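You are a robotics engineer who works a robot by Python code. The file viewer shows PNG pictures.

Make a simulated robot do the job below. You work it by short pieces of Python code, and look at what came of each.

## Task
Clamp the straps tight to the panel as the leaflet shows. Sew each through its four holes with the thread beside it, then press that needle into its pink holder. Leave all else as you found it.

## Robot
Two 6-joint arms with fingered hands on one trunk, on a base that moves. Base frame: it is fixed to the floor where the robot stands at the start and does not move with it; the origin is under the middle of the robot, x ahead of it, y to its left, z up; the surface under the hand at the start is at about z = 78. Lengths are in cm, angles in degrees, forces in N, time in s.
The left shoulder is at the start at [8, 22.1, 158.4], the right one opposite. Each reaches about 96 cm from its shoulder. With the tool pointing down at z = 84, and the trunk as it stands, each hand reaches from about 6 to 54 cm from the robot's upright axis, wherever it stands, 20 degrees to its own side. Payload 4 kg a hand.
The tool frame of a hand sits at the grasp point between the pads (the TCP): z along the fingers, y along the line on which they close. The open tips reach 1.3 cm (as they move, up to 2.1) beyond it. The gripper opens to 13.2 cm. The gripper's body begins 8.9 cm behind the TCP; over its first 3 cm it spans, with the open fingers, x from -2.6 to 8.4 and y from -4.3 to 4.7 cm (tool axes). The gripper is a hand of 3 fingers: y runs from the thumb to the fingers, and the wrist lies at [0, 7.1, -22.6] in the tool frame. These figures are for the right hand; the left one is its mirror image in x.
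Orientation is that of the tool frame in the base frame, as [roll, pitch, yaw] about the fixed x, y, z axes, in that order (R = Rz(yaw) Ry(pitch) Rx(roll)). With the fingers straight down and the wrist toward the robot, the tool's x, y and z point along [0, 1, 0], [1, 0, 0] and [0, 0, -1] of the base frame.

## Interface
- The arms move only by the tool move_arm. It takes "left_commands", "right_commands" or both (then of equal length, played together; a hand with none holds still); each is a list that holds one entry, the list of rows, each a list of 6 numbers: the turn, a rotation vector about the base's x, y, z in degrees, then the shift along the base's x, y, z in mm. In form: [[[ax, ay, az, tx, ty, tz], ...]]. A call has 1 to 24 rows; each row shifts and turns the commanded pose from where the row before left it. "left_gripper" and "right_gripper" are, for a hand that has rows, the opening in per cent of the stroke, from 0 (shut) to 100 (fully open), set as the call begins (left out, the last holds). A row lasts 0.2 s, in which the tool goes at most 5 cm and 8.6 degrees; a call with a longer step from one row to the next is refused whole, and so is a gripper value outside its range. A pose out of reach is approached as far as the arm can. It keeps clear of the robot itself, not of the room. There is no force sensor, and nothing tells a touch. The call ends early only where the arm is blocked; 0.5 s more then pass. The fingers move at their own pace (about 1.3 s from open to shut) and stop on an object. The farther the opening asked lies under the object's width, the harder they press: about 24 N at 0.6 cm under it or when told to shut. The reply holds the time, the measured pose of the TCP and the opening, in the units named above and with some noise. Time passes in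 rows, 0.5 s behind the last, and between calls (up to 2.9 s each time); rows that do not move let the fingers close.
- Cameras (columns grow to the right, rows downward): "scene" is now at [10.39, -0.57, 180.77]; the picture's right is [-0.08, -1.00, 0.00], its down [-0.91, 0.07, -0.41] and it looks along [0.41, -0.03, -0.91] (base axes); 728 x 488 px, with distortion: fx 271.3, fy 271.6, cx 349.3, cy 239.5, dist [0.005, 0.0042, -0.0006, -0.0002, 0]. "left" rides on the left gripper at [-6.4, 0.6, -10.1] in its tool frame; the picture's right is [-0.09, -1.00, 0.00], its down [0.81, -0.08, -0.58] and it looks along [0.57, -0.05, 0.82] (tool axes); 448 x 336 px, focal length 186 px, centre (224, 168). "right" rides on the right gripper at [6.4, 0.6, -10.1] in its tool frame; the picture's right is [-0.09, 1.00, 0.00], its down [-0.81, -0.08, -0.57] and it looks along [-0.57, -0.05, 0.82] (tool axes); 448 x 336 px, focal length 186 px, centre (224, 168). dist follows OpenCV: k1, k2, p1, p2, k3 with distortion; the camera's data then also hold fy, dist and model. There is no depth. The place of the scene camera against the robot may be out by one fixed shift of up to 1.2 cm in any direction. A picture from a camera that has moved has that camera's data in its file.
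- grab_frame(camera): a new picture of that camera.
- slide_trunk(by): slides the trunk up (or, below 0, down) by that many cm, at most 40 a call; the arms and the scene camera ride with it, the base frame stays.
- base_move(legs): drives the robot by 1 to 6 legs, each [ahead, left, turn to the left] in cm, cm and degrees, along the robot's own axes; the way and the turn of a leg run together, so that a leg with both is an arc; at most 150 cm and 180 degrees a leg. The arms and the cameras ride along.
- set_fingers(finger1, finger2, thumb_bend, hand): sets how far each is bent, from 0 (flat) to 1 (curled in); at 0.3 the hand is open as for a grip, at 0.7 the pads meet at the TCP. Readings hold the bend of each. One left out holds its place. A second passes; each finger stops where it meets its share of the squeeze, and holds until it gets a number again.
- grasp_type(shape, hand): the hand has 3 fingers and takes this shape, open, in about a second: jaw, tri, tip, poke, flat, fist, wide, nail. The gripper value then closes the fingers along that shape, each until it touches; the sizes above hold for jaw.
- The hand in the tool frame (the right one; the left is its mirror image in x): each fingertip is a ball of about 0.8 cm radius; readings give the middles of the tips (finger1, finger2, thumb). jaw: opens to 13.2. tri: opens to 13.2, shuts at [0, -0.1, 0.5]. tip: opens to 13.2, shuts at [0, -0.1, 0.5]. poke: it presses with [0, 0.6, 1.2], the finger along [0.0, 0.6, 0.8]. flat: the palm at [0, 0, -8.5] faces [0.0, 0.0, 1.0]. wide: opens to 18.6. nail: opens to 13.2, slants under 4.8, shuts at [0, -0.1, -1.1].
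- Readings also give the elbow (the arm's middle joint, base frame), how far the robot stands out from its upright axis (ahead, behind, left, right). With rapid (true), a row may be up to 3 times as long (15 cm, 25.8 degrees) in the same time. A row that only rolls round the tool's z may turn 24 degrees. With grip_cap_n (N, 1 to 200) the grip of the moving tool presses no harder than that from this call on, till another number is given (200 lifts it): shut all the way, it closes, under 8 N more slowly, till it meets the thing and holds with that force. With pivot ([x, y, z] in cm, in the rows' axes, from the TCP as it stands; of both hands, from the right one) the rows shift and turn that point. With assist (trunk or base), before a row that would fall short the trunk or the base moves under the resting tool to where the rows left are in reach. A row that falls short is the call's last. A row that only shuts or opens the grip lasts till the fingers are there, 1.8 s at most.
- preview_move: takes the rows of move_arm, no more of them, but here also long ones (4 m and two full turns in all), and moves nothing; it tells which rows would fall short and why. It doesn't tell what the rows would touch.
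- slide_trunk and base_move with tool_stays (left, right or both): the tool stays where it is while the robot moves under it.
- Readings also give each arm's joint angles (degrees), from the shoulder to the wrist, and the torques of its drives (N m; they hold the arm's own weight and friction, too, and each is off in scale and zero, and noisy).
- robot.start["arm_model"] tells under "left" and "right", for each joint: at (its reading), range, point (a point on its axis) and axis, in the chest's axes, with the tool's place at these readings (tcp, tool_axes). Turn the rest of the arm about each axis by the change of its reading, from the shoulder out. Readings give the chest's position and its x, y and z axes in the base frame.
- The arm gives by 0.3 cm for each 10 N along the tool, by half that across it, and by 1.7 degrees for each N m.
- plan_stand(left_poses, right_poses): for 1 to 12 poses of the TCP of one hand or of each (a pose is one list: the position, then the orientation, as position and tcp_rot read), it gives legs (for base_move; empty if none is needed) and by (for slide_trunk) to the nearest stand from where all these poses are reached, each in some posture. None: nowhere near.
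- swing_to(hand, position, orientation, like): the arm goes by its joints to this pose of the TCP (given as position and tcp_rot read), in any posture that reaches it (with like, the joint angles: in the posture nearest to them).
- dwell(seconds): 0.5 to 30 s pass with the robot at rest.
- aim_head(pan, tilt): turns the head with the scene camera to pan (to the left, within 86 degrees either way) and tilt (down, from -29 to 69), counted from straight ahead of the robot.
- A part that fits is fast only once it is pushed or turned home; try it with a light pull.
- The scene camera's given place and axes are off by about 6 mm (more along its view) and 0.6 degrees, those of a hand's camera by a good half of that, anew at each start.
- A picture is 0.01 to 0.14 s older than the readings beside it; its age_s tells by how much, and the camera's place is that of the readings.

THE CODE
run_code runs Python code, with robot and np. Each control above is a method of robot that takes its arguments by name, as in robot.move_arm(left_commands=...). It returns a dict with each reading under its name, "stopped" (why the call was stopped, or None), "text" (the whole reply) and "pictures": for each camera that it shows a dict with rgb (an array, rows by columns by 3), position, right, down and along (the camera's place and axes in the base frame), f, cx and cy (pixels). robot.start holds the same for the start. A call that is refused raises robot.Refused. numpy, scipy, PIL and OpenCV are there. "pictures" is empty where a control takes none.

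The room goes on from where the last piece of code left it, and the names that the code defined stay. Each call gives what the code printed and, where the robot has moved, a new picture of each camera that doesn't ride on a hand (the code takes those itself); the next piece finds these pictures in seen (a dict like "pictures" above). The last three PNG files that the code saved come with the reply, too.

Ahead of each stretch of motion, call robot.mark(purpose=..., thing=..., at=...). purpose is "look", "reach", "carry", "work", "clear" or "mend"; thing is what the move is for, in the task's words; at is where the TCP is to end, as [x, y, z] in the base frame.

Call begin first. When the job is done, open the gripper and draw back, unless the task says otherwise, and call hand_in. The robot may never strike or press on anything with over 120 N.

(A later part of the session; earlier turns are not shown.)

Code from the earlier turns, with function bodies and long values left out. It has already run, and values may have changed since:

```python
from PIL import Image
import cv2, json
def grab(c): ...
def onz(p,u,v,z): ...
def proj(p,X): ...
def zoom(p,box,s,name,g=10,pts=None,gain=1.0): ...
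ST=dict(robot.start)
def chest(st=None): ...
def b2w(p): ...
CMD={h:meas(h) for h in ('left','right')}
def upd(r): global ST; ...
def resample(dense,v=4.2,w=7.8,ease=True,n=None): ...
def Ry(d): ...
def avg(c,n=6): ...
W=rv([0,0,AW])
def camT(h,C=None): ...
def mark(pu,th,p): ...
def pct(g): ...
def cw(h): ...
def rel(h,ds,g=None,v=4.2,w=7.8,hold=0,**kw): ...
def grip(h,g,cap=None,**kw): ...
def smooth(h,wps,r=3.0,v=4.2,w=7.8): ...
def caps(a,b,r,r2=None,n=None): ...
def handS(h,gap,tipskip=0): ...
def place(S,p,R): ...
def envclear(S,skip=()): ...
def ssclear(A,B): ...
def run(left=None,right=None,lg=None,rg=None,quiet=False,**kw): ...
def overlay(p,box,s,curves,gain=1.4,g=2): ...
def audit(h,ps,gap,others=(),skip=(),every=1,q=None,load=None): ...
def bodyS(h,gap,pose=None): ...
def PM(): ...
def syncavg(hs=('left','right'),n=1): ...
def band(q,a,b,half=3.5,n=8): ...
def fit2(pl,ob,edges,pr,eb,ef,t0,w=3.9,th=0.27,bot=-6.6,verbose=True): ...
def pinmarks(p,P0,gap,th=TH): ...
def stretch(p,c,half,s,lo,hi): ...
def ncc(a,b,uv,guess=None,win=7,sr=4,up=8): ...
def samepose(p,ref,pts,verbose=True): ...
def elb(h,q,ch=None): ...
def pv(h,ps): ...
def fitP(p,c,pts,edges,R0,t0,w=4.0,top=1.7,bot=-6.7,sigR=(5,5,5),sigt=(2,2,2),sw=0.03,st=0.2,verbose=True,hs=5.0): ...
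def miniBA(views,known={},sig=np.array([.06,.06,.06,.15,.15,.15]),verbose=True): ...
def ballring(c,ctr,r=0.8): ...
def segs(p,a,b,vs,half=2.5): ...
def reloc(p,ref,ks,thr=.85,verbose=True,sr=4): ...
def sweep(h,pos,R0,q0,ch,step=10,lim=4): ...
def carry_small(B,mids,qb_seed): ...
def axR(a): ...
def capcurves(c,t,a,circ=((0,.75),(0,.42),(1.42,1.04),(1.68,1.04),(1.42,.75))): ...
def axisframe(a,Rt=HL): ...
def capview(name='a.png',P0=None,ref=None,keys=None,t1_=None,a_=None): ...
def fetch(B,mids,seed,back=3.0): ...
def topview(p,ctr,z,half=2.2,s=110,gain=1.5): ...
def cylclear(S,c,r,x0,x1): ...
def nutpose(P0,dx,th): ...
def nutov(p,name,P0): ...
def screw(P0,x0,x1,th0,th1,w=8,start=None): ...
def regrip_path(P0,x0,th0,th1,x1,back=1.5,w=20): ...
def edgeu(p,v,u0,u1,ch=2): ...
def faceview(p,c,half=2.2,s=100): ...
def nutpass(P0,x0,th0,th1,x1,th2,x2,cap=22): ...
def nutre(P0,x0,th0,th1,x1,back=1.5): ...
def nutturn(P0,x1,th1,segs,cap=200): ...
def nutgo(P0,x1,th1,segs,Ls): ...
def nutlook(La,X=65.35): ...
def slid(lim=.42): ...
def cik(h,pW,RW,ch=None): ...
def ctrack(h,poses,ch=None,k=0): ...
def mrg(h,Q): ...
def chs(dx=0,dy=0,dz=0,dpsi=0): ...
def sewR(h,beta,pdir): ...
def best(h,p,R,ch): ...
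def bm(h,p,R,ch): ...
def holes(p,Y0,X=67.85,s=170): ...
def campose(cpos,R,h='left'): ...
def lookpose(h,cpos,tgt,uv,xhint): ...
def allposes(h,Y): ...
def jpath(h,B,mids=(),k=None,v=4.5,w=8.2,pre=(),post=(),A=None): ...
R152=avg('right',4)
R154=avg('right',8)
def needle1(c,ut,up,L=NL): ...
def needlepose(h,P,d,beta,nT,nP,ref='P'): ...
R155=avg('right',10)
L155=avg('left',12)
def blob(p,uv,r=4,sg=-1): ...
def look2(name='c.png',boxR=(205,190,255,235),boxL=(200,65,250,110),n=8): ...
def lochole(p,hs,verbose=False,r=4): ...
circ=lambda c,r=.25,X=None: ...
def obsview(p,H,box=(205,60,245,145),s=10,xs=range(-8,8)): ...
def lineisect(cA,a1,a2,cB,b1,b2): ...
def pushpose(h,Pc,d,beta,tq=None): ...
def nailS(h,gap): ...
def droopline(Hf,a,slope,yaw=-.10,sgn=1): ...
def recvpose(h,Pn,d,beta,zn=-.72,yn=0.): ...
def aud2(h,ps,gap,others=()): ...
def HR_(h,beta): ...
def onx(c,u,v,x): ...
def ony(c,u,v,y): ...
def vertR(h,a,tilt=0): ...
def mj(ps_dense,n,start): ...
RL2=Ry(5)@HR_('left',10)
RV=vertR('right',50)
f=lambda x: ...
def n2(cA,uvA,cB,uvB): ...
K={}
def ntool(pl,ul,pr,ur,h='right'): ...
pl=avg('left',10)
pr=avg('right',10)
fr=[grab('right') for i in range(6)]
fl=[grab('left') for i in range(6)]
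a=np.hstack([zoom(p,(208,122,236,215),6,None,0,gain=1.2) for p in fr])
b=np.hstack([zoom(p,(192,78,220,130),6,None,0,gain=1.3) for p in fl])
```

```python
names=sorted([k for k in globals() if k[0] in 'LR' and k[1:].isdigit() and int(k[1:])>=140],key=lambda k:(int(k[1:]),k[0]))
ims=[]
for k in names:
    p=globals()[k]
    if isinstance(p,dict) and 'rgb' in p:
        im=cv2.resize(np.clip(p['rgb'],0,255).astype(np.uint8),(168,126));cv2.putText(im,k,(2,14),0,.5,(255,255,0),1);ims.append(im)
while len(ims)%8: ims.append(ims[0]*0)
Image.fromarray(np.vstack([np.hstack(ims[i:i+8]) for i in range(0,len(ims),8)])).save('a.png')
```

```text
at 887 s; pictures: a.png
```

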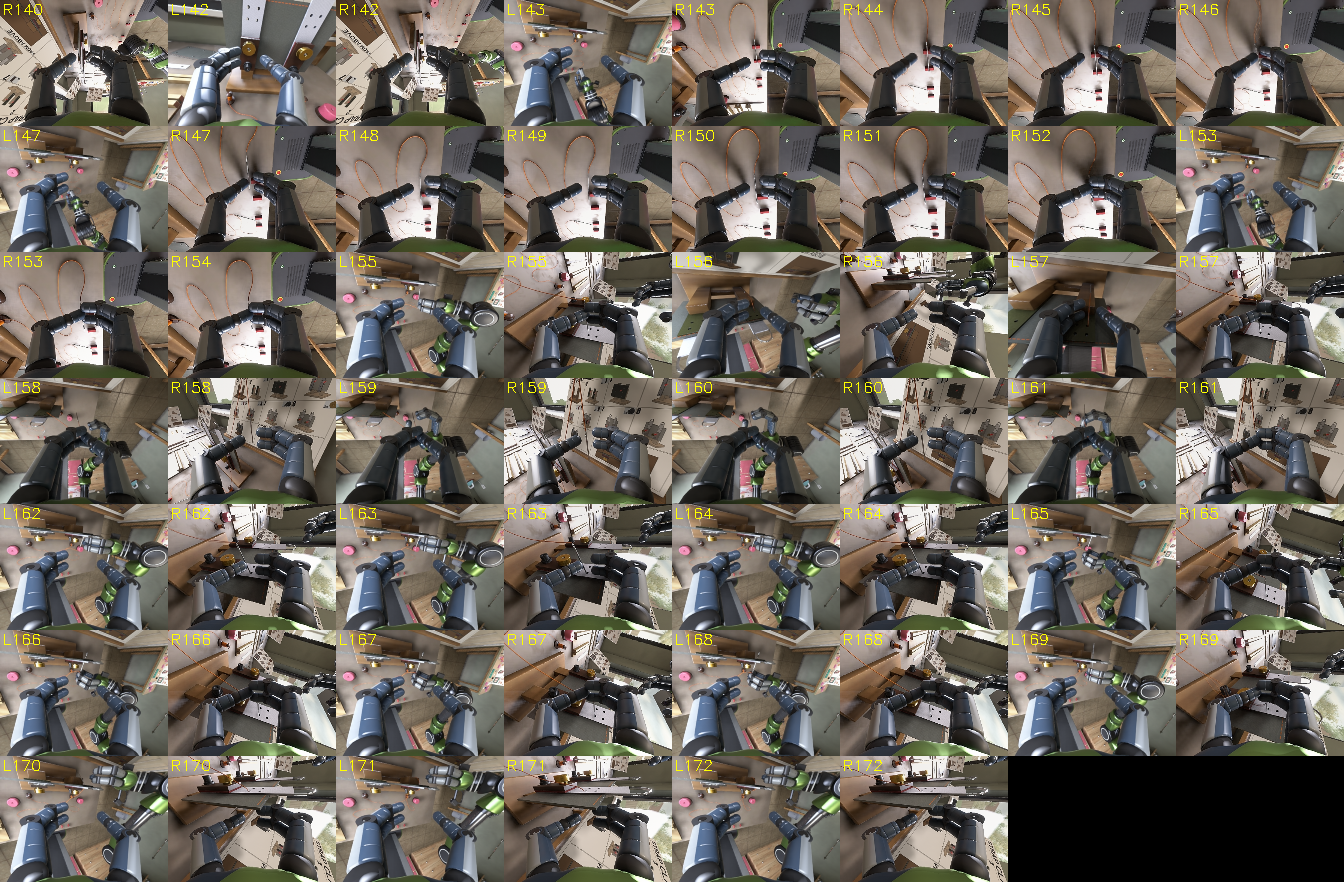

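```python
pr=avg('right',8)
ims=[zoom(p,(195,115,255,220),6,None,10,gain=1.5) for p in (R152,R154,R155,pr)]
Image.fromarray(np.hstack(ims)).save('a.png')
zoom(L155,(205,80,275,135),16,'b.png',5,gain=1.3)
```

```text
at 890 s; pictures: a.png, b.png
```

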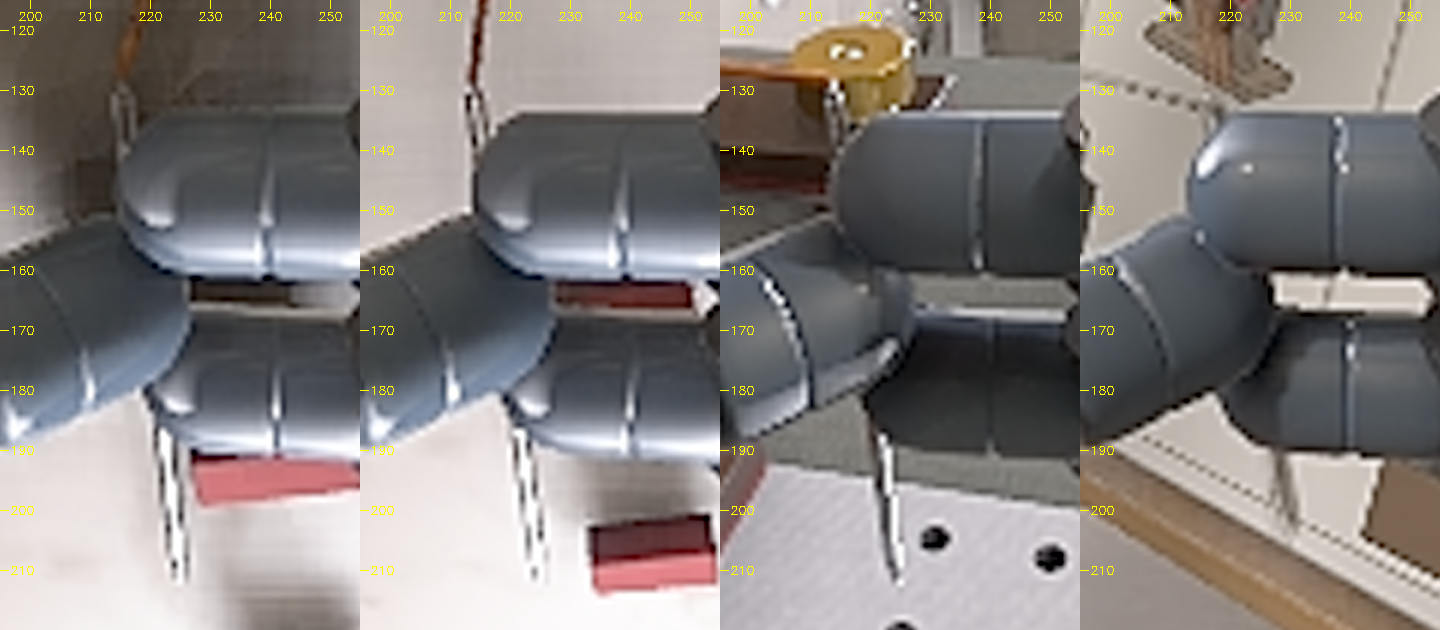

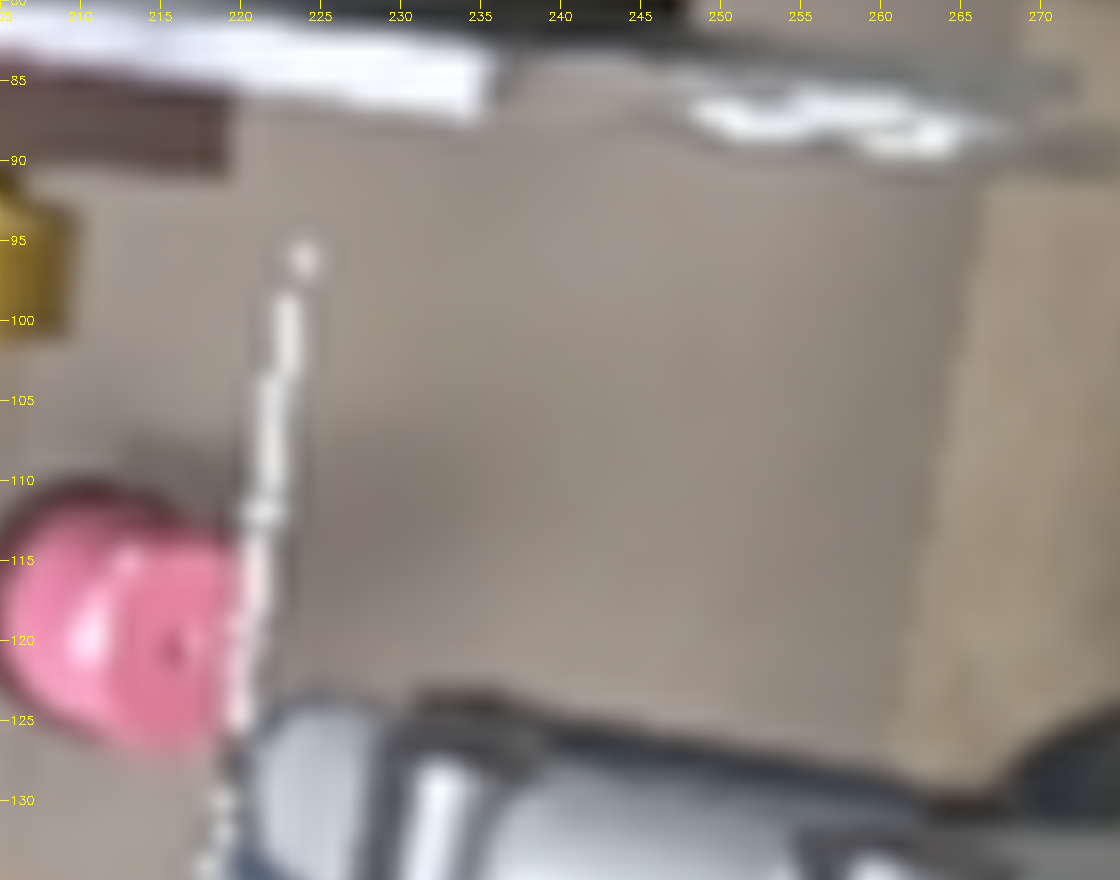

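```python
r=upd(robot.grasp_type(shape='jaw',hand='right'));print(r['t'],r['right_finger_gap'],r['stopped'])
rel('right',[list(-1.29*RV[:,2])],g=2.2,v=.5,hold=3,grip_cap_n=20)
print(ST['right_fingertips'])
```

```text
894.2 13.12 None
t 896.2
right W [ 70.59 -30.56 107.18] err [-0.01  0.04  0.02] rot err [-0.04  0.02  0.18] gap 2.52 q [ 20.4  14.5  93.2  93.  -99.2  17.6]
[[1.28, 1.91, 0.5], [-1.16, 1.89, 0.48], [0.01, -1.97, 0.25]]
at 896 s; pictures: scene
```

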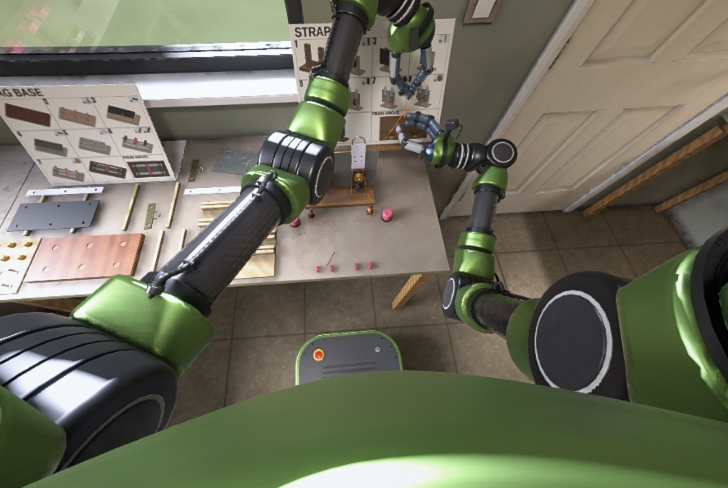

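```python
pl=avg('left',12);pr=avg('right',12)
zoom(pl,(175,80,245,135),15,'a.png',5,gain=1.2);zoom(pr,(190,115,260,220),10,'b.png',5,gain=1.2)
```

```text
at 898 s; pictures: a.png, b.png
```

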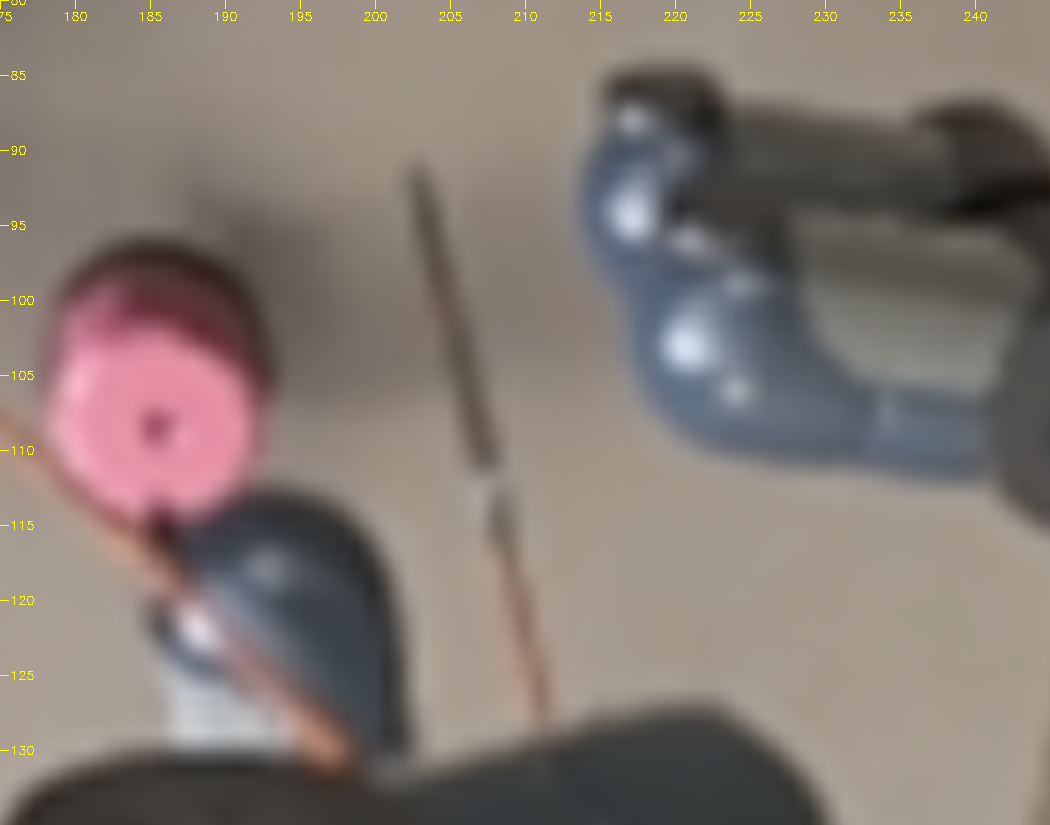

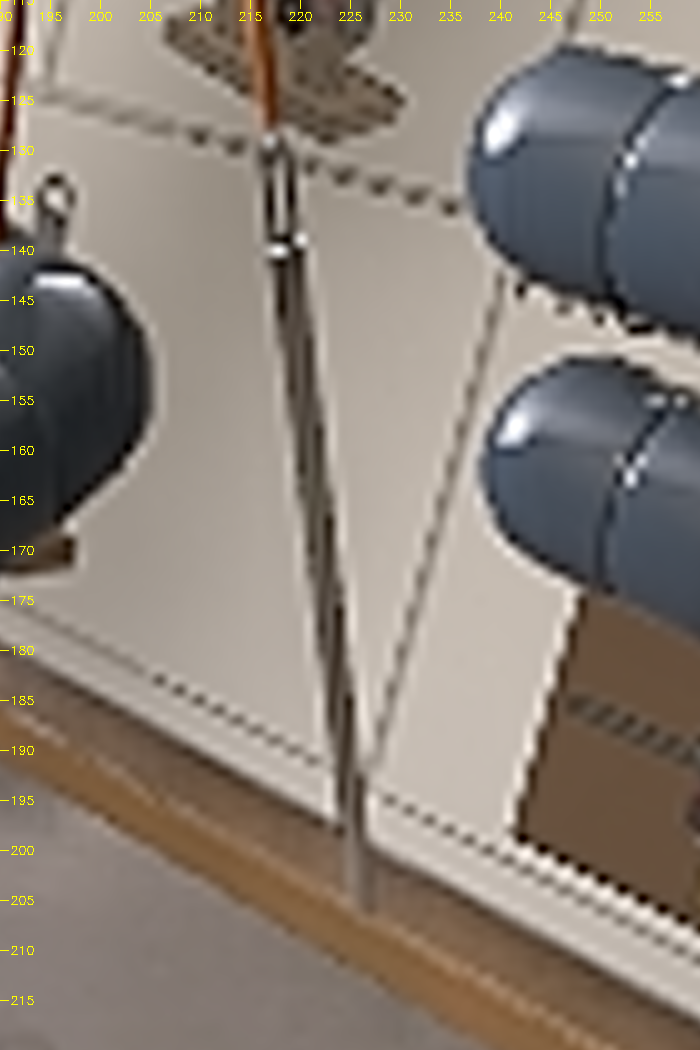

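```python
K['hang5']=(pl,pr)
grip('right',0,cap=5)
fr=[grab('right') for i in range(6)];fl=[grab('left') for i in range(6)]
pl=avg('left',10);pr=avg('right',10)
zoom(pl,(180,70,240,135),15,'a.png',5,gain=1.2);zoom(pr,(190,115,260,220),10,'b.png',5,gain=1.2)
a=np.hstack([zoom(p,(208,118,236,215),6,None,0,gain=1.2) for p in fr]);b=np.hstack([zoom(p,(192,78,220,130),6,None,0,gain=1.3) for p in fl])
Image.fromarray(np.vstack([a,b])).save('c.png')
```

```text
t 902.5 gap 0.02 [[1.25, 0.37, 0.46], [-1.28, 0.37, 0.54], [0.0, -0.75, 0.35]] [0.71, 0.71, 0.71]
at 903 s; pictures: scene, a.png, b.png, c.png
```

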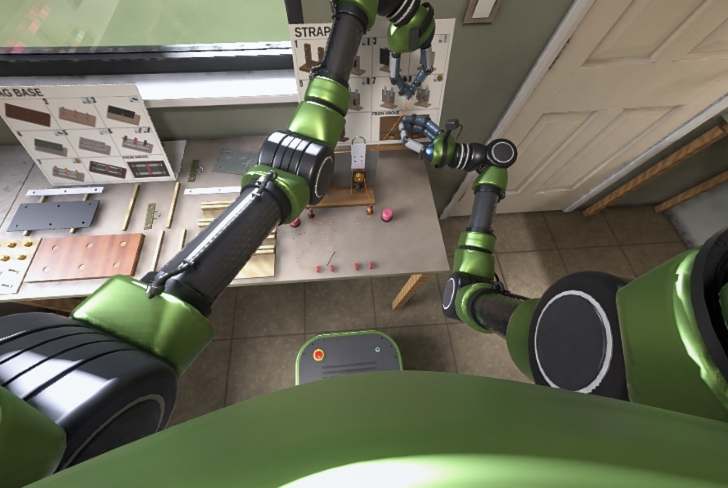

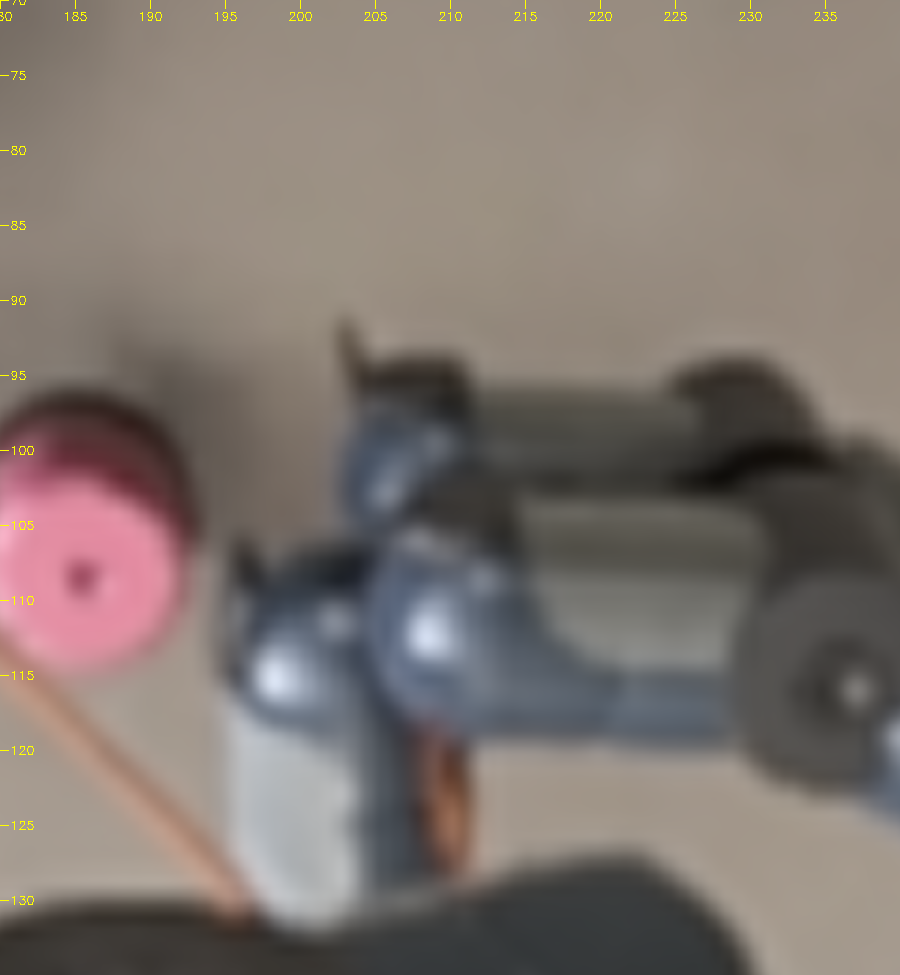

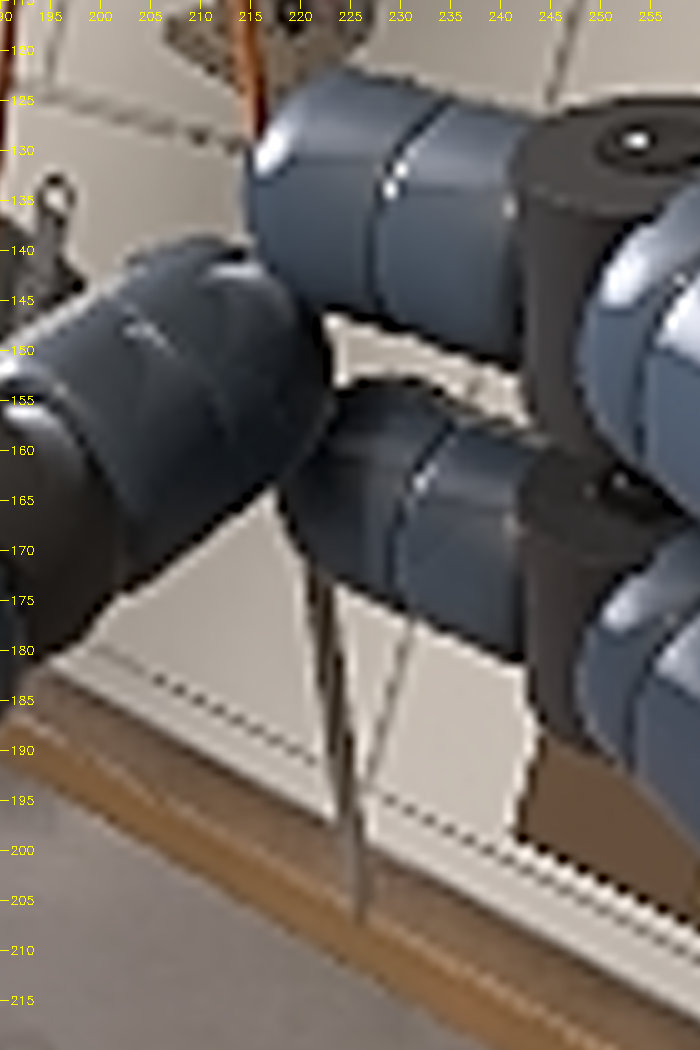

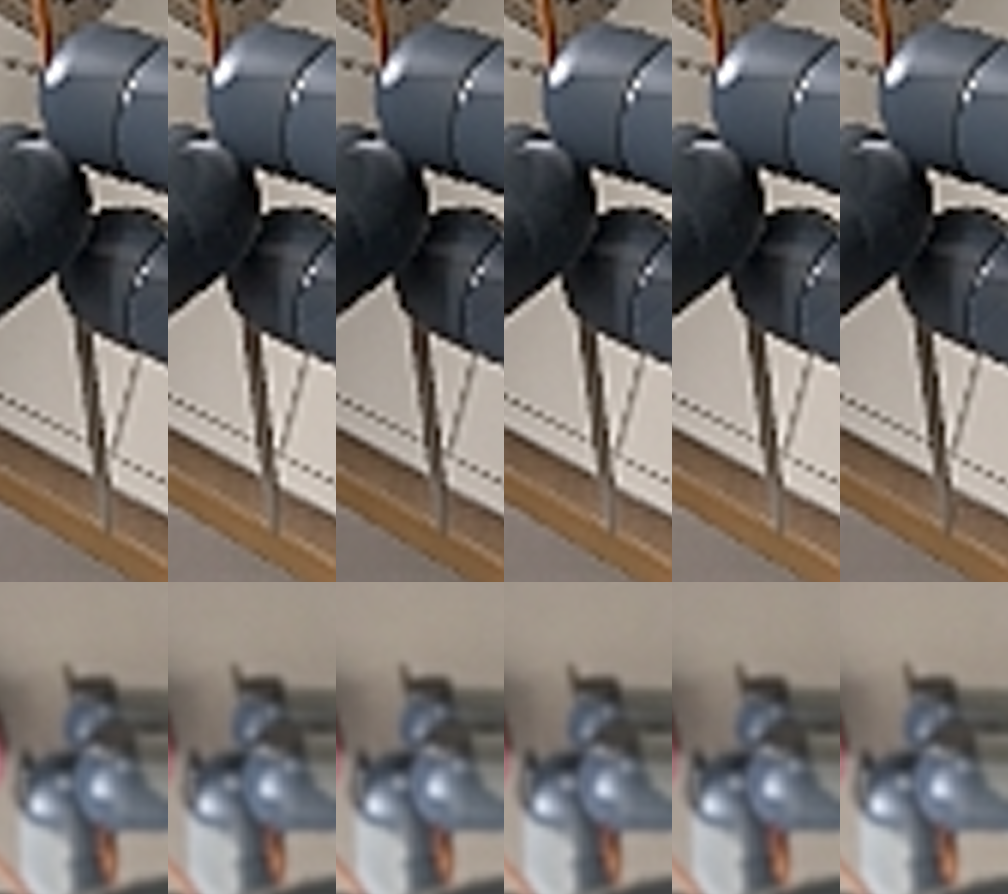

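```python
K['held5']=(pl,pr)
out=[]
for i in range(3):
    r=robot.preview_move(right_commands=[[[0,0,0,0,0,1]]]);p=avg('right',4);out.append(zoom(p,(205,115,240,215),9,None,5,gain=1.2))
Image.fromarray(np.hstack([zoom(K['held5'][1],(205,115,240,215),9,None,5,gain=1.2)]+out)).save('a.png')
```

```text
at 906 s; pictures: scene, a.png
```

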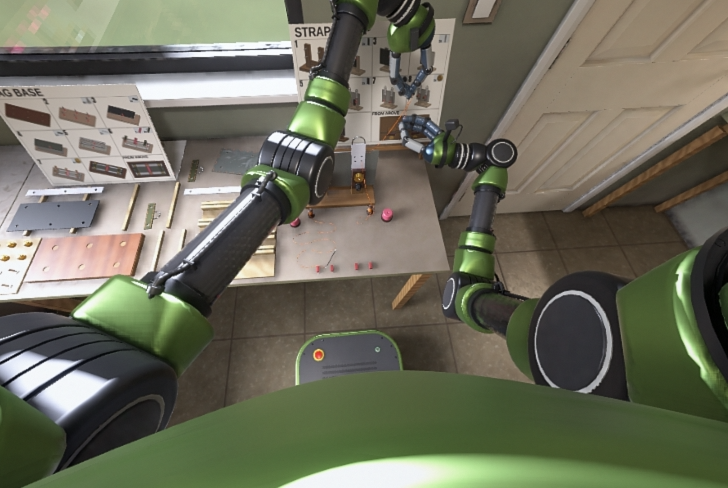

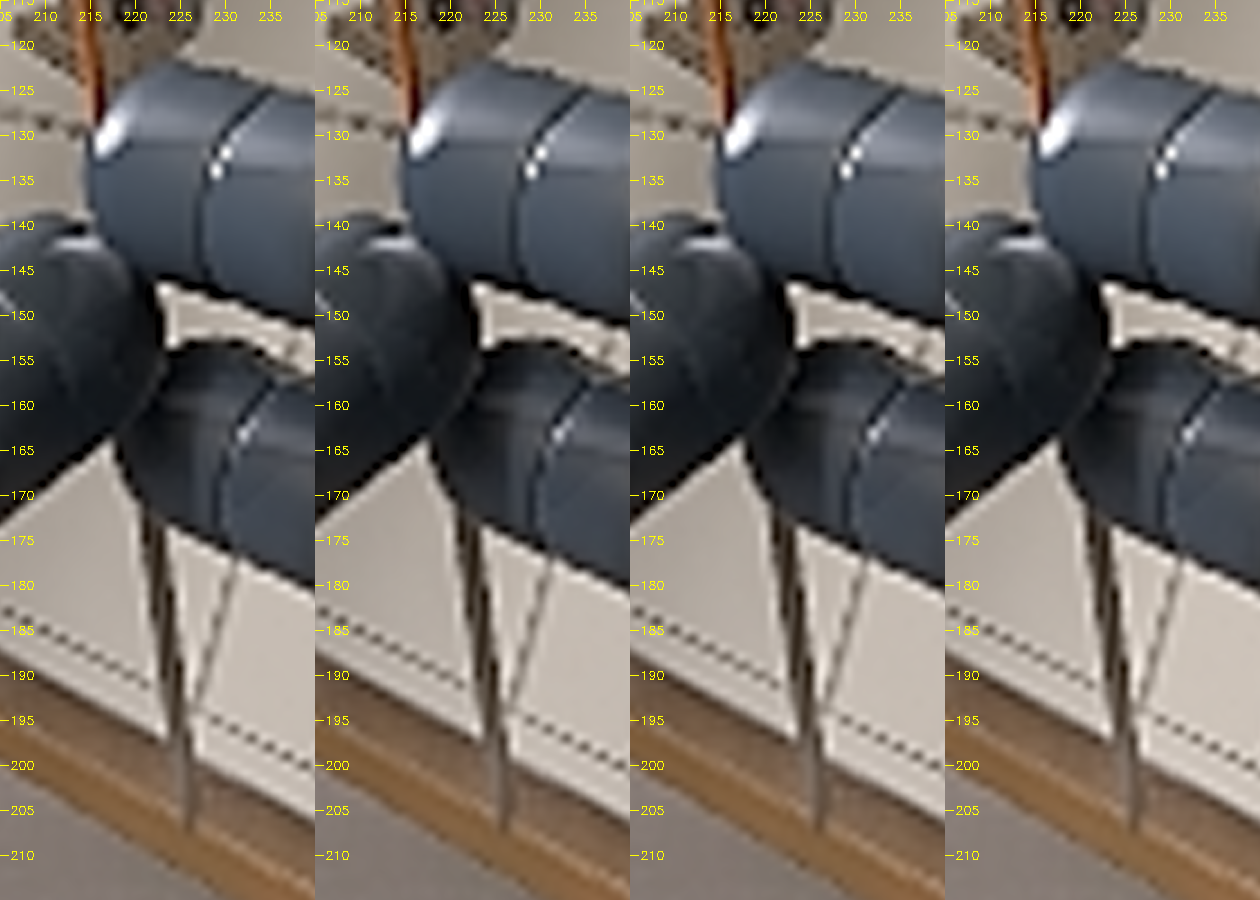

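```python
cR_=camT('right');cL_=camT('left')
pl,pr=K['hang5'];ntool(pl,[(208.3,116),(202.7,91)],pr,[(217.5,128.3),(226,206.4)])
for z in (.3,.45,.6): a,b=onz(cR_,217.5,128.3,z),onz(cR_,226,206.4,z);print(z,a,b,np.linalg.norm(a-b))
print('held',onz(cR_,216.2,129,.43),onz(cR_,226,207.3,.43))
# ball centres as the own camera sees them
pr=K['hang5'][1]
def ballcur(c,cs,r=.8):
    cur=[]
    for x in cs:
        d=x-c['position'];d/=np.linalg.norm(d);a=np.cross(d,[0.1,1,0.2]);a/=np.linalg.norm(a);b=np.cross(d,a)
        cur.append((proj(c,np.array([x+r*(np.cos(k)*a+np.sin(k)*b) for k in np.linspace(0,6.28,48)])),(0,255,0)))
    return cur
Image.fromarray(overlay(pr,(175,112,270,182),11,ballcur(cR_,np.array([[1.2,1.9,.49],[-1.2,1.9,.49],[0,-2.0,.35]])),gain=1.3,g=5)).save('a.png')
```

```text
[ 71.01 -30.12 108.76] [[-0.3, 0.2], [0.5, 0.1]] tool [ 1.58 -0.07  0.61]
[ 70.93 -30.15 101.55] [[-0.5, 0.4], [0.9, 0.1]] tool [-5.63 -0.1   0.54]
0.3 [ 1.72 -0.07  0.3 ] [-5.37 -0.15  0.3 ] 7.083341596097758
0.45 [ 1.65 -0.09  0.45] [-5.53 -0.17  0.45] 7.180018576766927
0.6 [ 1.59 -0.1   0.6 ] [-5.69 -0.18  0.6 ] 7.276695557436097
held [ 1.62 -0.17  0.43] [-5.62 -0.18  0.43]
at 906 s; pictures: a.png
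```

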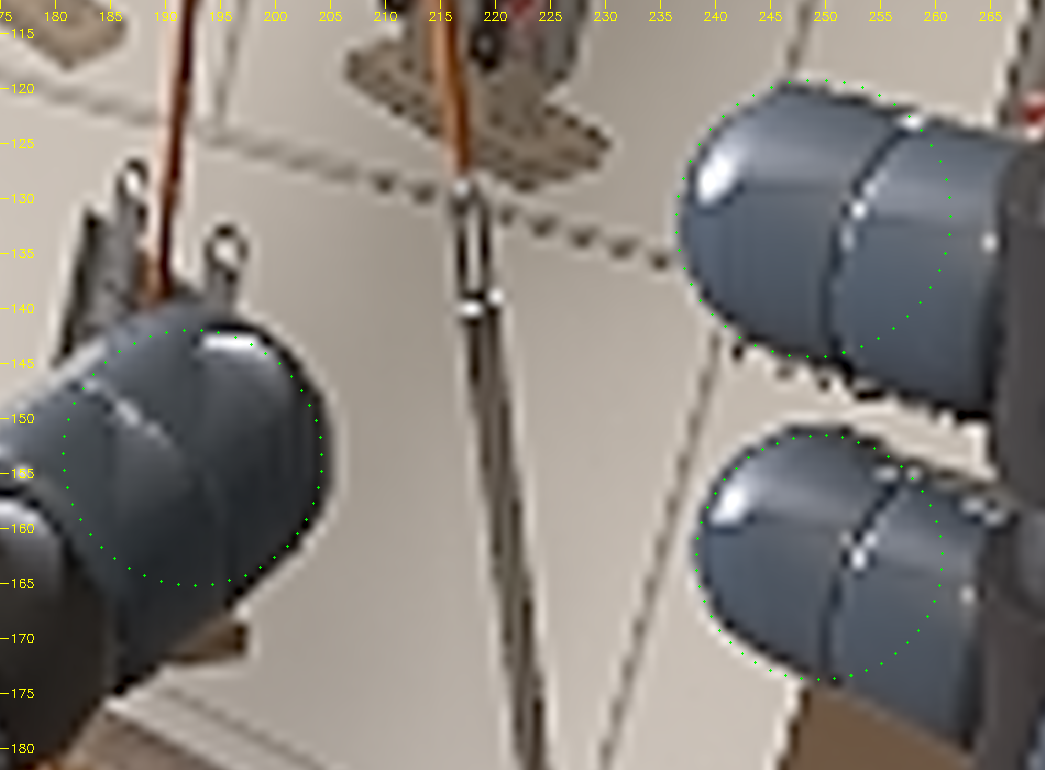

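```python
nT=np.array([1.62,-.17,.43]);nP=np.array([-5.62,-.18,.43])
HO={'Ra':(-17.68,99.18),'Rb':(-19.48,99.2),'Rc':(-17.69,97.38),'Rd':(-19.49,97.4)}
def helpR(h,beta,pd): return sewR(h,beta,[-1,0,0] if pd<0 else [1,0,0])
def helppose(h,Pn,pd,beta,d=None):
    """helper with its camera on the entry side; the needle's line passes Pn at the thumb, pointing along pd*X"""
    s=-1 if h=='right' else 1;q=np.array([0,-.15,.43])
    return needlepose(h,Pn,[pd,0,0] if d is None else d,beta,q,q+[s,0,0],ref='T')
def slim(h,gap,pose):
    return place(handS(h,gap),*pose)
ch=chest()
for hk,pd,bc in (('Rc',-1,-55),('Ra',1,-72),('Rb',-1,-55)):
    Y,Z=HO[hk];X0=69.3 if pd<0 else 67.3;X1=65.16 if pd<0 else 71.45;Xh=65.8 if pd<0 else 70.8
    for bh in (15,22,30):
        H=helppose('left',(Xh,Y,Z),pd,bh);SH=slim('left',2,H)
        print(hk,'helper',bh,H[0].round(1),best('left',*H,ch),'%.2f %s'%envclear(SH),'%.2f %s'%envclear(SH[SH[:,2]>102]))
    H=helppose('left',(Xh,Y,Z),pd,22);SH=slim('left',2,H)
    for X in (X0,X1):
        C=needlepose('right',(X,Y,Z),[pd,0,0],bc,nT,nP);SC=slim('right',0,C);SC2=slim('right',1.5,C)
        print('   carrier',C[0].round(1),best('right',*C,ch),'%.2f %s'%envclear(SC),'%.2f %s'%envclear(SC2,('stripR','strapR','panelJ')),'other %.1f'%ssclear(SC2,SH))
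```

```text
Rc helper 15 [ 65.8 -17.4  97.8] [-16, 31, 85, 53, -93, 119] m21 | [-16, 31, 85, -127, 93, -61] m21 -0.27 strapR -0.27 strapR
Rc helper 22 [ 65.8 -17.4  97.7] [-13, 29, 85, 60, -91, 117] m24 | [-13, 29, 85, -120, 91, -63] m24 0.00 panelJ 0.01 strapR
Rc helper 30 [ 65.8 -17.3  97.7] [-11, 28, 84, 68, -88, 113] m26 | [-11, 28, 84, -112, 88, -67] m26 -0.67 strapL -0.67 strapL
   carrier [ 74.9 -18.1  97.5] [6, 43, 43, 95, -96, 86] m19 | [6, 43, 43, -85, 96, -94] m19 0.24 leaf 0.24 leaf other 4.7
   carrier [ 70.8 -18.1  97.5] [7, 33, 60, 95, -96, 93] m19 | [7, 33, 60, -85, 96, -87] m19 -0.12 stripR 0.37 postR other 2.2
Ra helper 15 [ 70.8 -17.7  99.6] lim -3 0.03 stripR 0.25 strapR
Ra helper 22 [ 70.8 -17.7  99.6] [-24, 48, 64, -19, -118, -75] m-2 | [-24, 48, 64, 161, 118, 105] m-2 0.03 stripR 0.25 strapR
Ra helper 30 [ 70.8 -17.6  99.6] [-21, 45, 68, -11, -116, -74] m-1 0.05 stripR 0.25 strapR
   carrier [ 61.7 -18.   99.5] [4, 19, 96, 35, -113, -79] m2 | [4, 19, 96, -145, 113, 101] m2 3.83 strapR 3.72 nutR other 4.4
   carrier [ 65.8 -18.   99.5] [4, 25, 87, 34, -110, -81] m5 | [4, 25, 87, -146, 110, 99] m5 -0.32 strapR 1.66 stackR other 0.3
Rb helper 15 [ 65.8 -19.2  99.6] [-18, 33, 85, 52, -93, 122] m21 | [-18, 33, 85, -128, 93, -58] m21 0.02 strapR 0.37 panelJ
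Rb helper 22 [ 65.8 -19.2  99.5] [-15, 31, 85, 59, -90, 119] m24 | [-15, 31, 85, -121, 90, -61] m24 0.02 strapR 0.37 panelJ
Rb helper 30 [ 65.8 -19.1  99.5] [-13, 29, 85, 67, -88, 116] m27 | [-13, 29, 85, -113, 88, -64] m27 0.00 panelJ 0.71 strapR
   carrier [ 74.9 -19.9  99.3] [8, 42, 46, 95, -97, 89] m17 | [8, 42, 46, -85, 97, -91] m17 1.18 leaf 1.18 leaf other 4.7
   carrier [ 70.8 -19.9  99.3] [9, 33, 63, 96, -97, 96] m17 | [9, 33, 63, -84, 97, -84] m17 0.02 stripR 2.46 postR other 2.2
at 906 s; pictures: none, as the robot has not moved
```

```python
poses=[]
for hk,pd,bc in (('Rc',-1,-55),('Ra',1,-72),('Rb',-1,-55)):
    Y,Z=HO[hk];X0=69.3 if pd<0 else 67.3;X1=65.16 if pd<0 else 71.45;Xh=65.8 if pd<0 else 70.8
    poses+=[('left',helppose('left',(Xh,Y,Z),pd,22))]+[('right',needlepose('right',(X,Y,Z),[pd,0,0],bc,nT,nP)) for X in (X0,X1)]
poses+=[('left',helppose('left',(75.5,-17.7,99.2),1,22)),('left',helppose('left',(75,-17.7,110),1,22)),('left',helppose('left',(66,-20,116),1,22)),('right',needlepose('right',(66.85,-20,116),[1,0,0],-72,nT,nP))]
c0,C0=chest()
for dx in (-3,0,3,6):
    for dz in (0,4,8,12,16):
        chh=(c0+W@np.array([dx,0,dz]),C0);print(dx,dz,[int(bm(h,*P,chh)) for h,P in poses])
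```

```text
-3 0 [25, -99, 19, 2, 4, 7, 25, 17, 17, 17, 1, -21, -15]
-3 4 [28, -99, 18, 7, 9, 12, 28, -99, 17, -99, 4, -17, -11]
-3 8 [31, -99, -99, 13, 14, 18, 31, -99, 16, -99, 9, -14, -7]
-3 12 [34, -99, -99, 21, 20, 24, 34, -99, -99, -99, 16, -10, -2]
-3 16 [38, -99, -99, -99, 26, 30, 38, -99, -99, -99, -99, -5, 1]
0 0 [24, 19, 19, -2, 2, 5, 24, 17, 17, 6, -6, -25, -17]
0 4 [27, 18, 18, 2, 7, 10, 27, 16, 17, 11, -2, -22, -13]
0 8 [30, -99, 17, 7, 12, 15, 30, -99, 16, 18, 1, -18, -9]
0 12 [33, -99, -99, 13, 18, 21, 33, -99, 15, -99, 6, -14, -4]
0 16 [36, -99, -99, 20, 24, 27, 37, -99, -99, -99, 12, -9, 0]
3 0 [23, 19, 19, -7, 0, 3, 23, 17, 17, 0, -12, -29, -19]
3 4 [26, 18, 18, -2, 5, 8, 26, 17, 17, 4, -8, -26, -15]
3 8 [29, 17, 18, 2, 11, 13, 29, 16, 16, 10, -4, -22, -11]
3 12 [32, -99, 17, 8, 16, 19, 33, -99, 15, 17, 0, -18, -6]
3 16 [35, -99, -99, 15, 22, 25, 36, -99, 15, 26, 5, -13, -1]
6 0 [22, 19, 19, -11, 0, 1, 23, 17, 17, -4, -16, -33, -21]
6 4 [25, 18, 18, -6, 4, 6, 26, 17, 16, 0, -13, -29, -17]
6 8 [29, 18, 17, 0, 10, 11, 29, 16, 16, 5, -8, -25, -13]
6 12 [32, 17, 17, 4, 15, 17, 32, 15, 15, 11, -4, -21, -8]
6 16 [35, -99, 16, 10, 21, 23, 35, -99, 15, 18, 0, -16, -3]
at 906 s; pictures: none, as the robot has not moved
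```

```python
def helppose(h,Pn,beta,d=(-1,0,0),zn=.43,yn=-.15):
    """helper, camera on the far side; the needle's line (direction d, given toward -X) passes Pn at the thumb"""
    s=-1 if h=='right' else 1;q=np.array([0,yn,zn]);return needlepose(h,Pn,d,beta,q,q+[s,0,0],ref='T')
def ndl(pose,a=None,b=None):
    a=nT if a is None else a;b=nP if b is None else b;return pose[0]+pose[1]@a,pose[0]+pose[1]@b
nload=lambda:np.array(caps(nT,nP,.12,n=14))
Cpre=needlepose('right',(69.5,-17.72,97.42),[-1,0,0],-55,nT,nP)
A=cw('right')
pR=jpath('right',Cpre,mids=[(.3,(71.3,-29.6,107.4)),(.6,(73.5,-25.5,103.5)),(.85,(75,-20.5,99.6))],k=0,v=3,w=7)
audit('right',pR,0,load=nload(),others=[bodyS('left',0)])
for P in pR[:6]: print(np.linalg.norm(ndl((b2w(P[0]),W.T@P[1]))[0]-[71.1,-30,116]).round(2),end=' ')
```

```text
[ 70.6 -30.6 107.3] [ 20.  16.  92.  93. -99.  21.]  env 7.3 panelJ [6.0] load 6.0 panelJ [6.2]
[ 70.7 -30.4 107.6] [  20.   17.   92.   94. -100.   29.]  env 7.6 panelJ [5.8] load 5.7 panelJ [6.0]
[ 70.9 -30.3 107.7] [  20.   18.   92.   95. -100.   36.]  env 7.8 panelJ [5.8] load 5.3 panelJ [5.8]
[ 71.1 -29.9 107.6] [  20.   19.   91.   95. -100.   44.]  env 7.5 panelJ [5.6] load 4.9 panelJ [5.9]
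[ 71.4 -29.4 107.2] [  19.   21.   90.   96. -100.   50.]  env 6.9 panelJ [4.6] load 4.3 panelJ [6.3]
[ 71.9 -28.7 106.5] [  18.   22.   87.   96. -100.   56.]  env 6.1 panelJ [3.7] load 3.4 panelJ [7.1]
[ 72.4 -27.8 105.6] [  17.   24.   84.   96. -100.   61.]  env 5.2 panelJ [3.2] load 2.4 panelJ [8.3]
[ 73.  -26.6 104.5] [ 15.  26.  80.  96. -99.  65.]  env 4.4 panelJ [3.4] load 1.3 panelJ [9.9]
[ 73.6 -25.3 103.4] [ 14.  28.  76.  96. -98.  69.]  env 4.0 panelJ [3.7] load 0.5 panelJ [11.6]
[ 74.1 -23.9 102.2] [ 12.  30.  71.  95. -98.  73.]  env 3.8 strapR [3.3] load 0.7 panelJ [13.4]
[ 74.6 -22.4 101.1] [ 11.  33.  66.  95. -97.  76.]  env 3.8 strapR [3.4] load 0.8 stripR [15.3]
[ 74.9 -21.  100. ] [  9.  35.  60.  95. -96.  79.]  env 3.5 leaf [3.8] load 0.7 stripR [17.1]
[ 75.1 -19.8  99. ] [  8.  38.  53.  95. -96.  82.]  env 2.6 leaf [4.6] load 0.7 stripR [18.8]
[ 75.1 -18.7  98. ] [  7.  41.  46.  95. -96.  85.]  env 0.9 leaf [5.7] load 0.7 stripR [20.2]
[ 75.1 -18.2  97.5] [  6.  43.  42.  94. -96.  85.]  env 0.1 leaf [6.4] load 0.6 stripR [20.8]
7.08 6.85 6.79 6.98 7.56 8.56
at 906 s; pictures: none, as the robot has not moved
```

```python
BB=-48
Cpre=needlepose('right',(69.4,-17.72,97.42),[-1,0,0],BB,nT,nP)
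pR=jpath('right',Cpre,mids=[(.3,(71.5,-29.8,107.6)),(.6,(74.2,-26,104.5)),(.85,(75.3,-20.7,100.4))],k=0,v=3,w=7)
audit('right',pR,0,load=nload(),every=2)
Hc=helppose('left',(65.78,-17.69,97.38),22);SH=slim('left',2,Hc)
Cend=needlepose('right',(65.2,-17.69,97.38),[-1,0,0],BB,nT,nP);print(envclear(slim('right',0,Cend)),ssclear(slim('right',1.5,Cend),SH),best('right',*Cpre,ch))
mark('carry','right needle',Cpre[0])
run(right=pR[:4])
pl=avg('left',8);pr=avg('right',8)
zoom(pl,(150,50,270,165),9,'a.png',10,gain=1.2);zoom(pr,(190,115,260,220),10,'b.png',5,gain=1.2)
```

```text
[ 70.6 -30.6 107.3] [ 20.  16.  92.  93. -99.  21.]  env 7.3 panelJ [] load 6.1 panelJ []
[ 71.  -30.3 107.8] [  20.   18.   93.   94. -100.   39.]  env 7.9 strapR [] load 5.5 panelJ []
[ 71.8 -29.5 107.4] [  19.   22.   90.   94. -100.   53.]  env 7.2 panelJ [] load 4.6 panelJ []
[ 73.3 -27.7 105.9] [  16.   26.   84.   93. -100.   65.]  env 5.9 panelJ [] load 2.8 panelJ []
[ 74.6 -24.9 103.7] [ 13.  31.  75.  91. -98.  75.]  env 4.6 strapR [] load 1.3 panelJ []
[ 75.3 -21.6 101.2] [  9.  35.  65.  90. -96.  83.]  env 4.0 leaf [] load 1.1 stripR []
[ 75.1 -18.8  98.3] [  6.  40.  53.  88. -95.  89.]  env 1.6 leaf [] load 0.7 stripR []
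[ 75.  -18.2  97.6] [  5.  41.  49.  88. -95.  91.]  env 0.7 leaf [] load 0.5 stripR []
(np.float64(-0.07365518874092325), 'stripR') 2.3885721705404572 [5, 41, 49, 88, -95, 90] m20 | [5, 41, 49, -92, 95, -90] m20
t 907.5
right W [ 71.17 -29.93 107.85] err [-0.14  0.05  0.15] rot err [-0.3   0.28 -0.18] gap 0.02 q [  19.5   19.4   93.9   94.  -100.2   47.7]
at 908 s; pictures: scene, a.png, b.png
```

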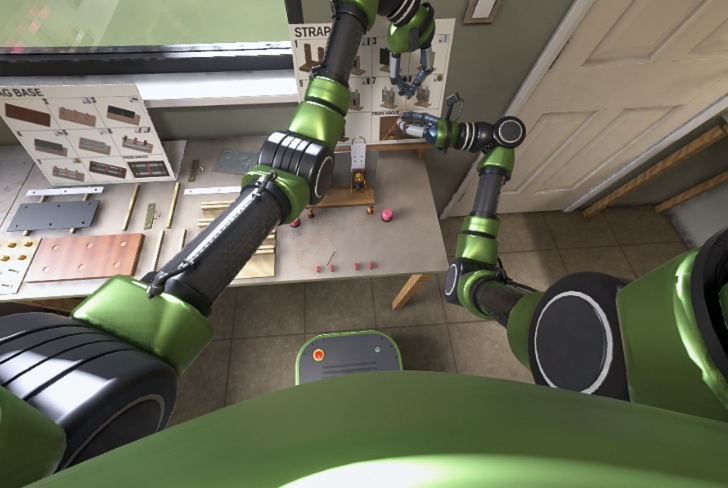

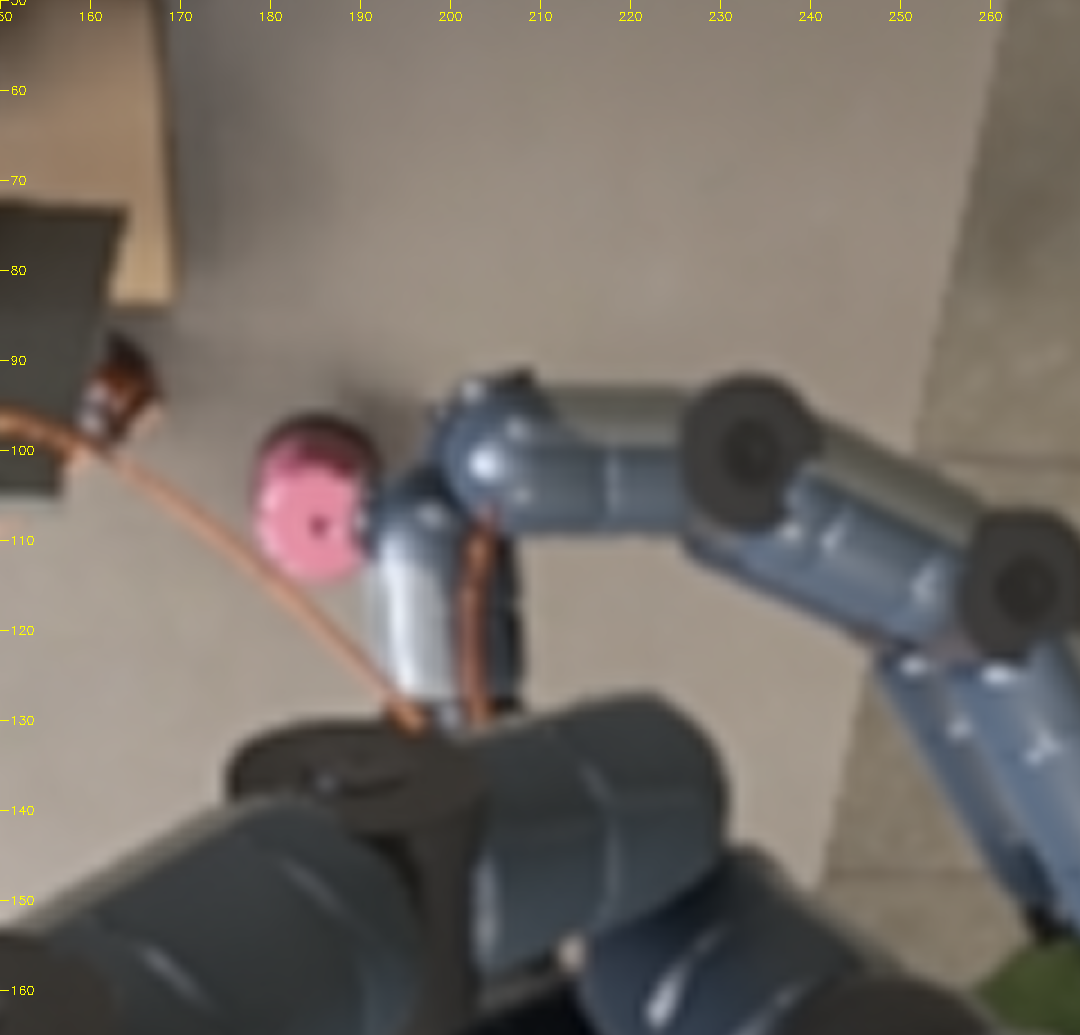

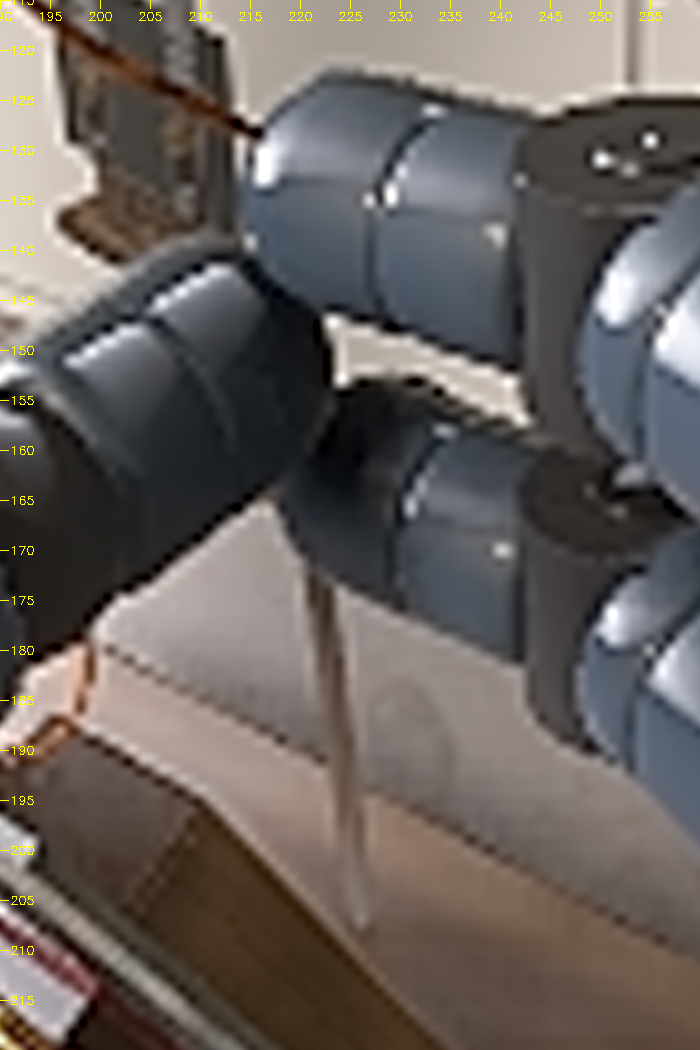

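```python
RH22=Hc[1]
D1=(np.array([73.2,-24.2,113.3]),RL2)
p1=smooth('left',[D1],v=2.2)
audit('left',p1,0,others=[bodyS('right',0)],every=2)
mark('clear','right thread',(70,-13.5,109))
run(left=p1,quiet=True)
LM=(np.array([69.5,-13.2,108.5]),RH22)
p2=[CMD['left']]*3+smooth('left',[((73,-18,112.5),Ry(3)@HR_('left',16)),LM],v=2.2)
pR2=[CMD['right']]*4+resample([CMD['right']]+pR[4:],v=2.6,w=7)
audit('left',p2,4,others=[bodyS('right',0),bodyS('right',0,Cpre)],every=2)
run(left=p2,right=pR2,lg=pct(4))
pl=avg('left',8);pr=avg('right',8)
zoom(pl,(100,20,340,220),4.5,'a.png',10,gain=1.3);zoom(pr,(130,90,310,260),6,'b.png',10,gain=1.4)
```

```text
[ 71.9 -29.3 116.1] [-25.  64.  55.  46. -95. 131.]  env 10.6 strapR [5.1] 
[ 72.6 -26.4 114.5] [-23.  62.  57.  47. -96. 130.]  env 8.1 strapR [4.9] 
[ 73.2 -24.2 113.3] [-21.  61.  58.  48. -97. 128.]  env 6.4 strapR [5.2] 
[ 73.2 -24.2 113.3] [-21.  61.  58.  48. -97. 128.]  env 5.5 strapR [4.3, 2.7] 
[ 73.2 -24.2 113.3] [-21.  61.  58.  48. -97. 128.]  env 5.5 strapR [4.3, 2.7] 
[ 73.1 -20.9 112.9] [-17.  56.  65.  52. -99. 128.]  env 4.9 strapR [6.0, 2.9] 
[ 72.1 -16.9 111.5] [ -13.   50.   74.   57. -100.  127.]  env 3.7 strapR [8.5, 4.6] 
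[ 70.  -13.9 109.1] [  -9.   42.   83.   62. -100.  125.]  env 0.8 strapL [10.3, 6.2] 
[ 69.5 -13.2 108.5] [  -9.   41.   85.   63. -100.  125.]  env -0.3 strapL [10.9, 6.5] 
t 914.0
left W [ 69.24 -13.   108.32] err [-0.26  0.2  -0.18] rot err [-0.06 -0.09 -0.18] gap 4.08 q [  -8.5   39.5   87.1   62.9 -100.5  125.5]
right W [ 74.96 -18.01  97.86] err [-0.06  0.14  0.28] rot err [0.   0.04 0.1 ] gap 0.02 q [  5.4  39.8  53.5  88.3 -94.6  92.8]
at 914 s; pictures: scene, a.png, b.png
```

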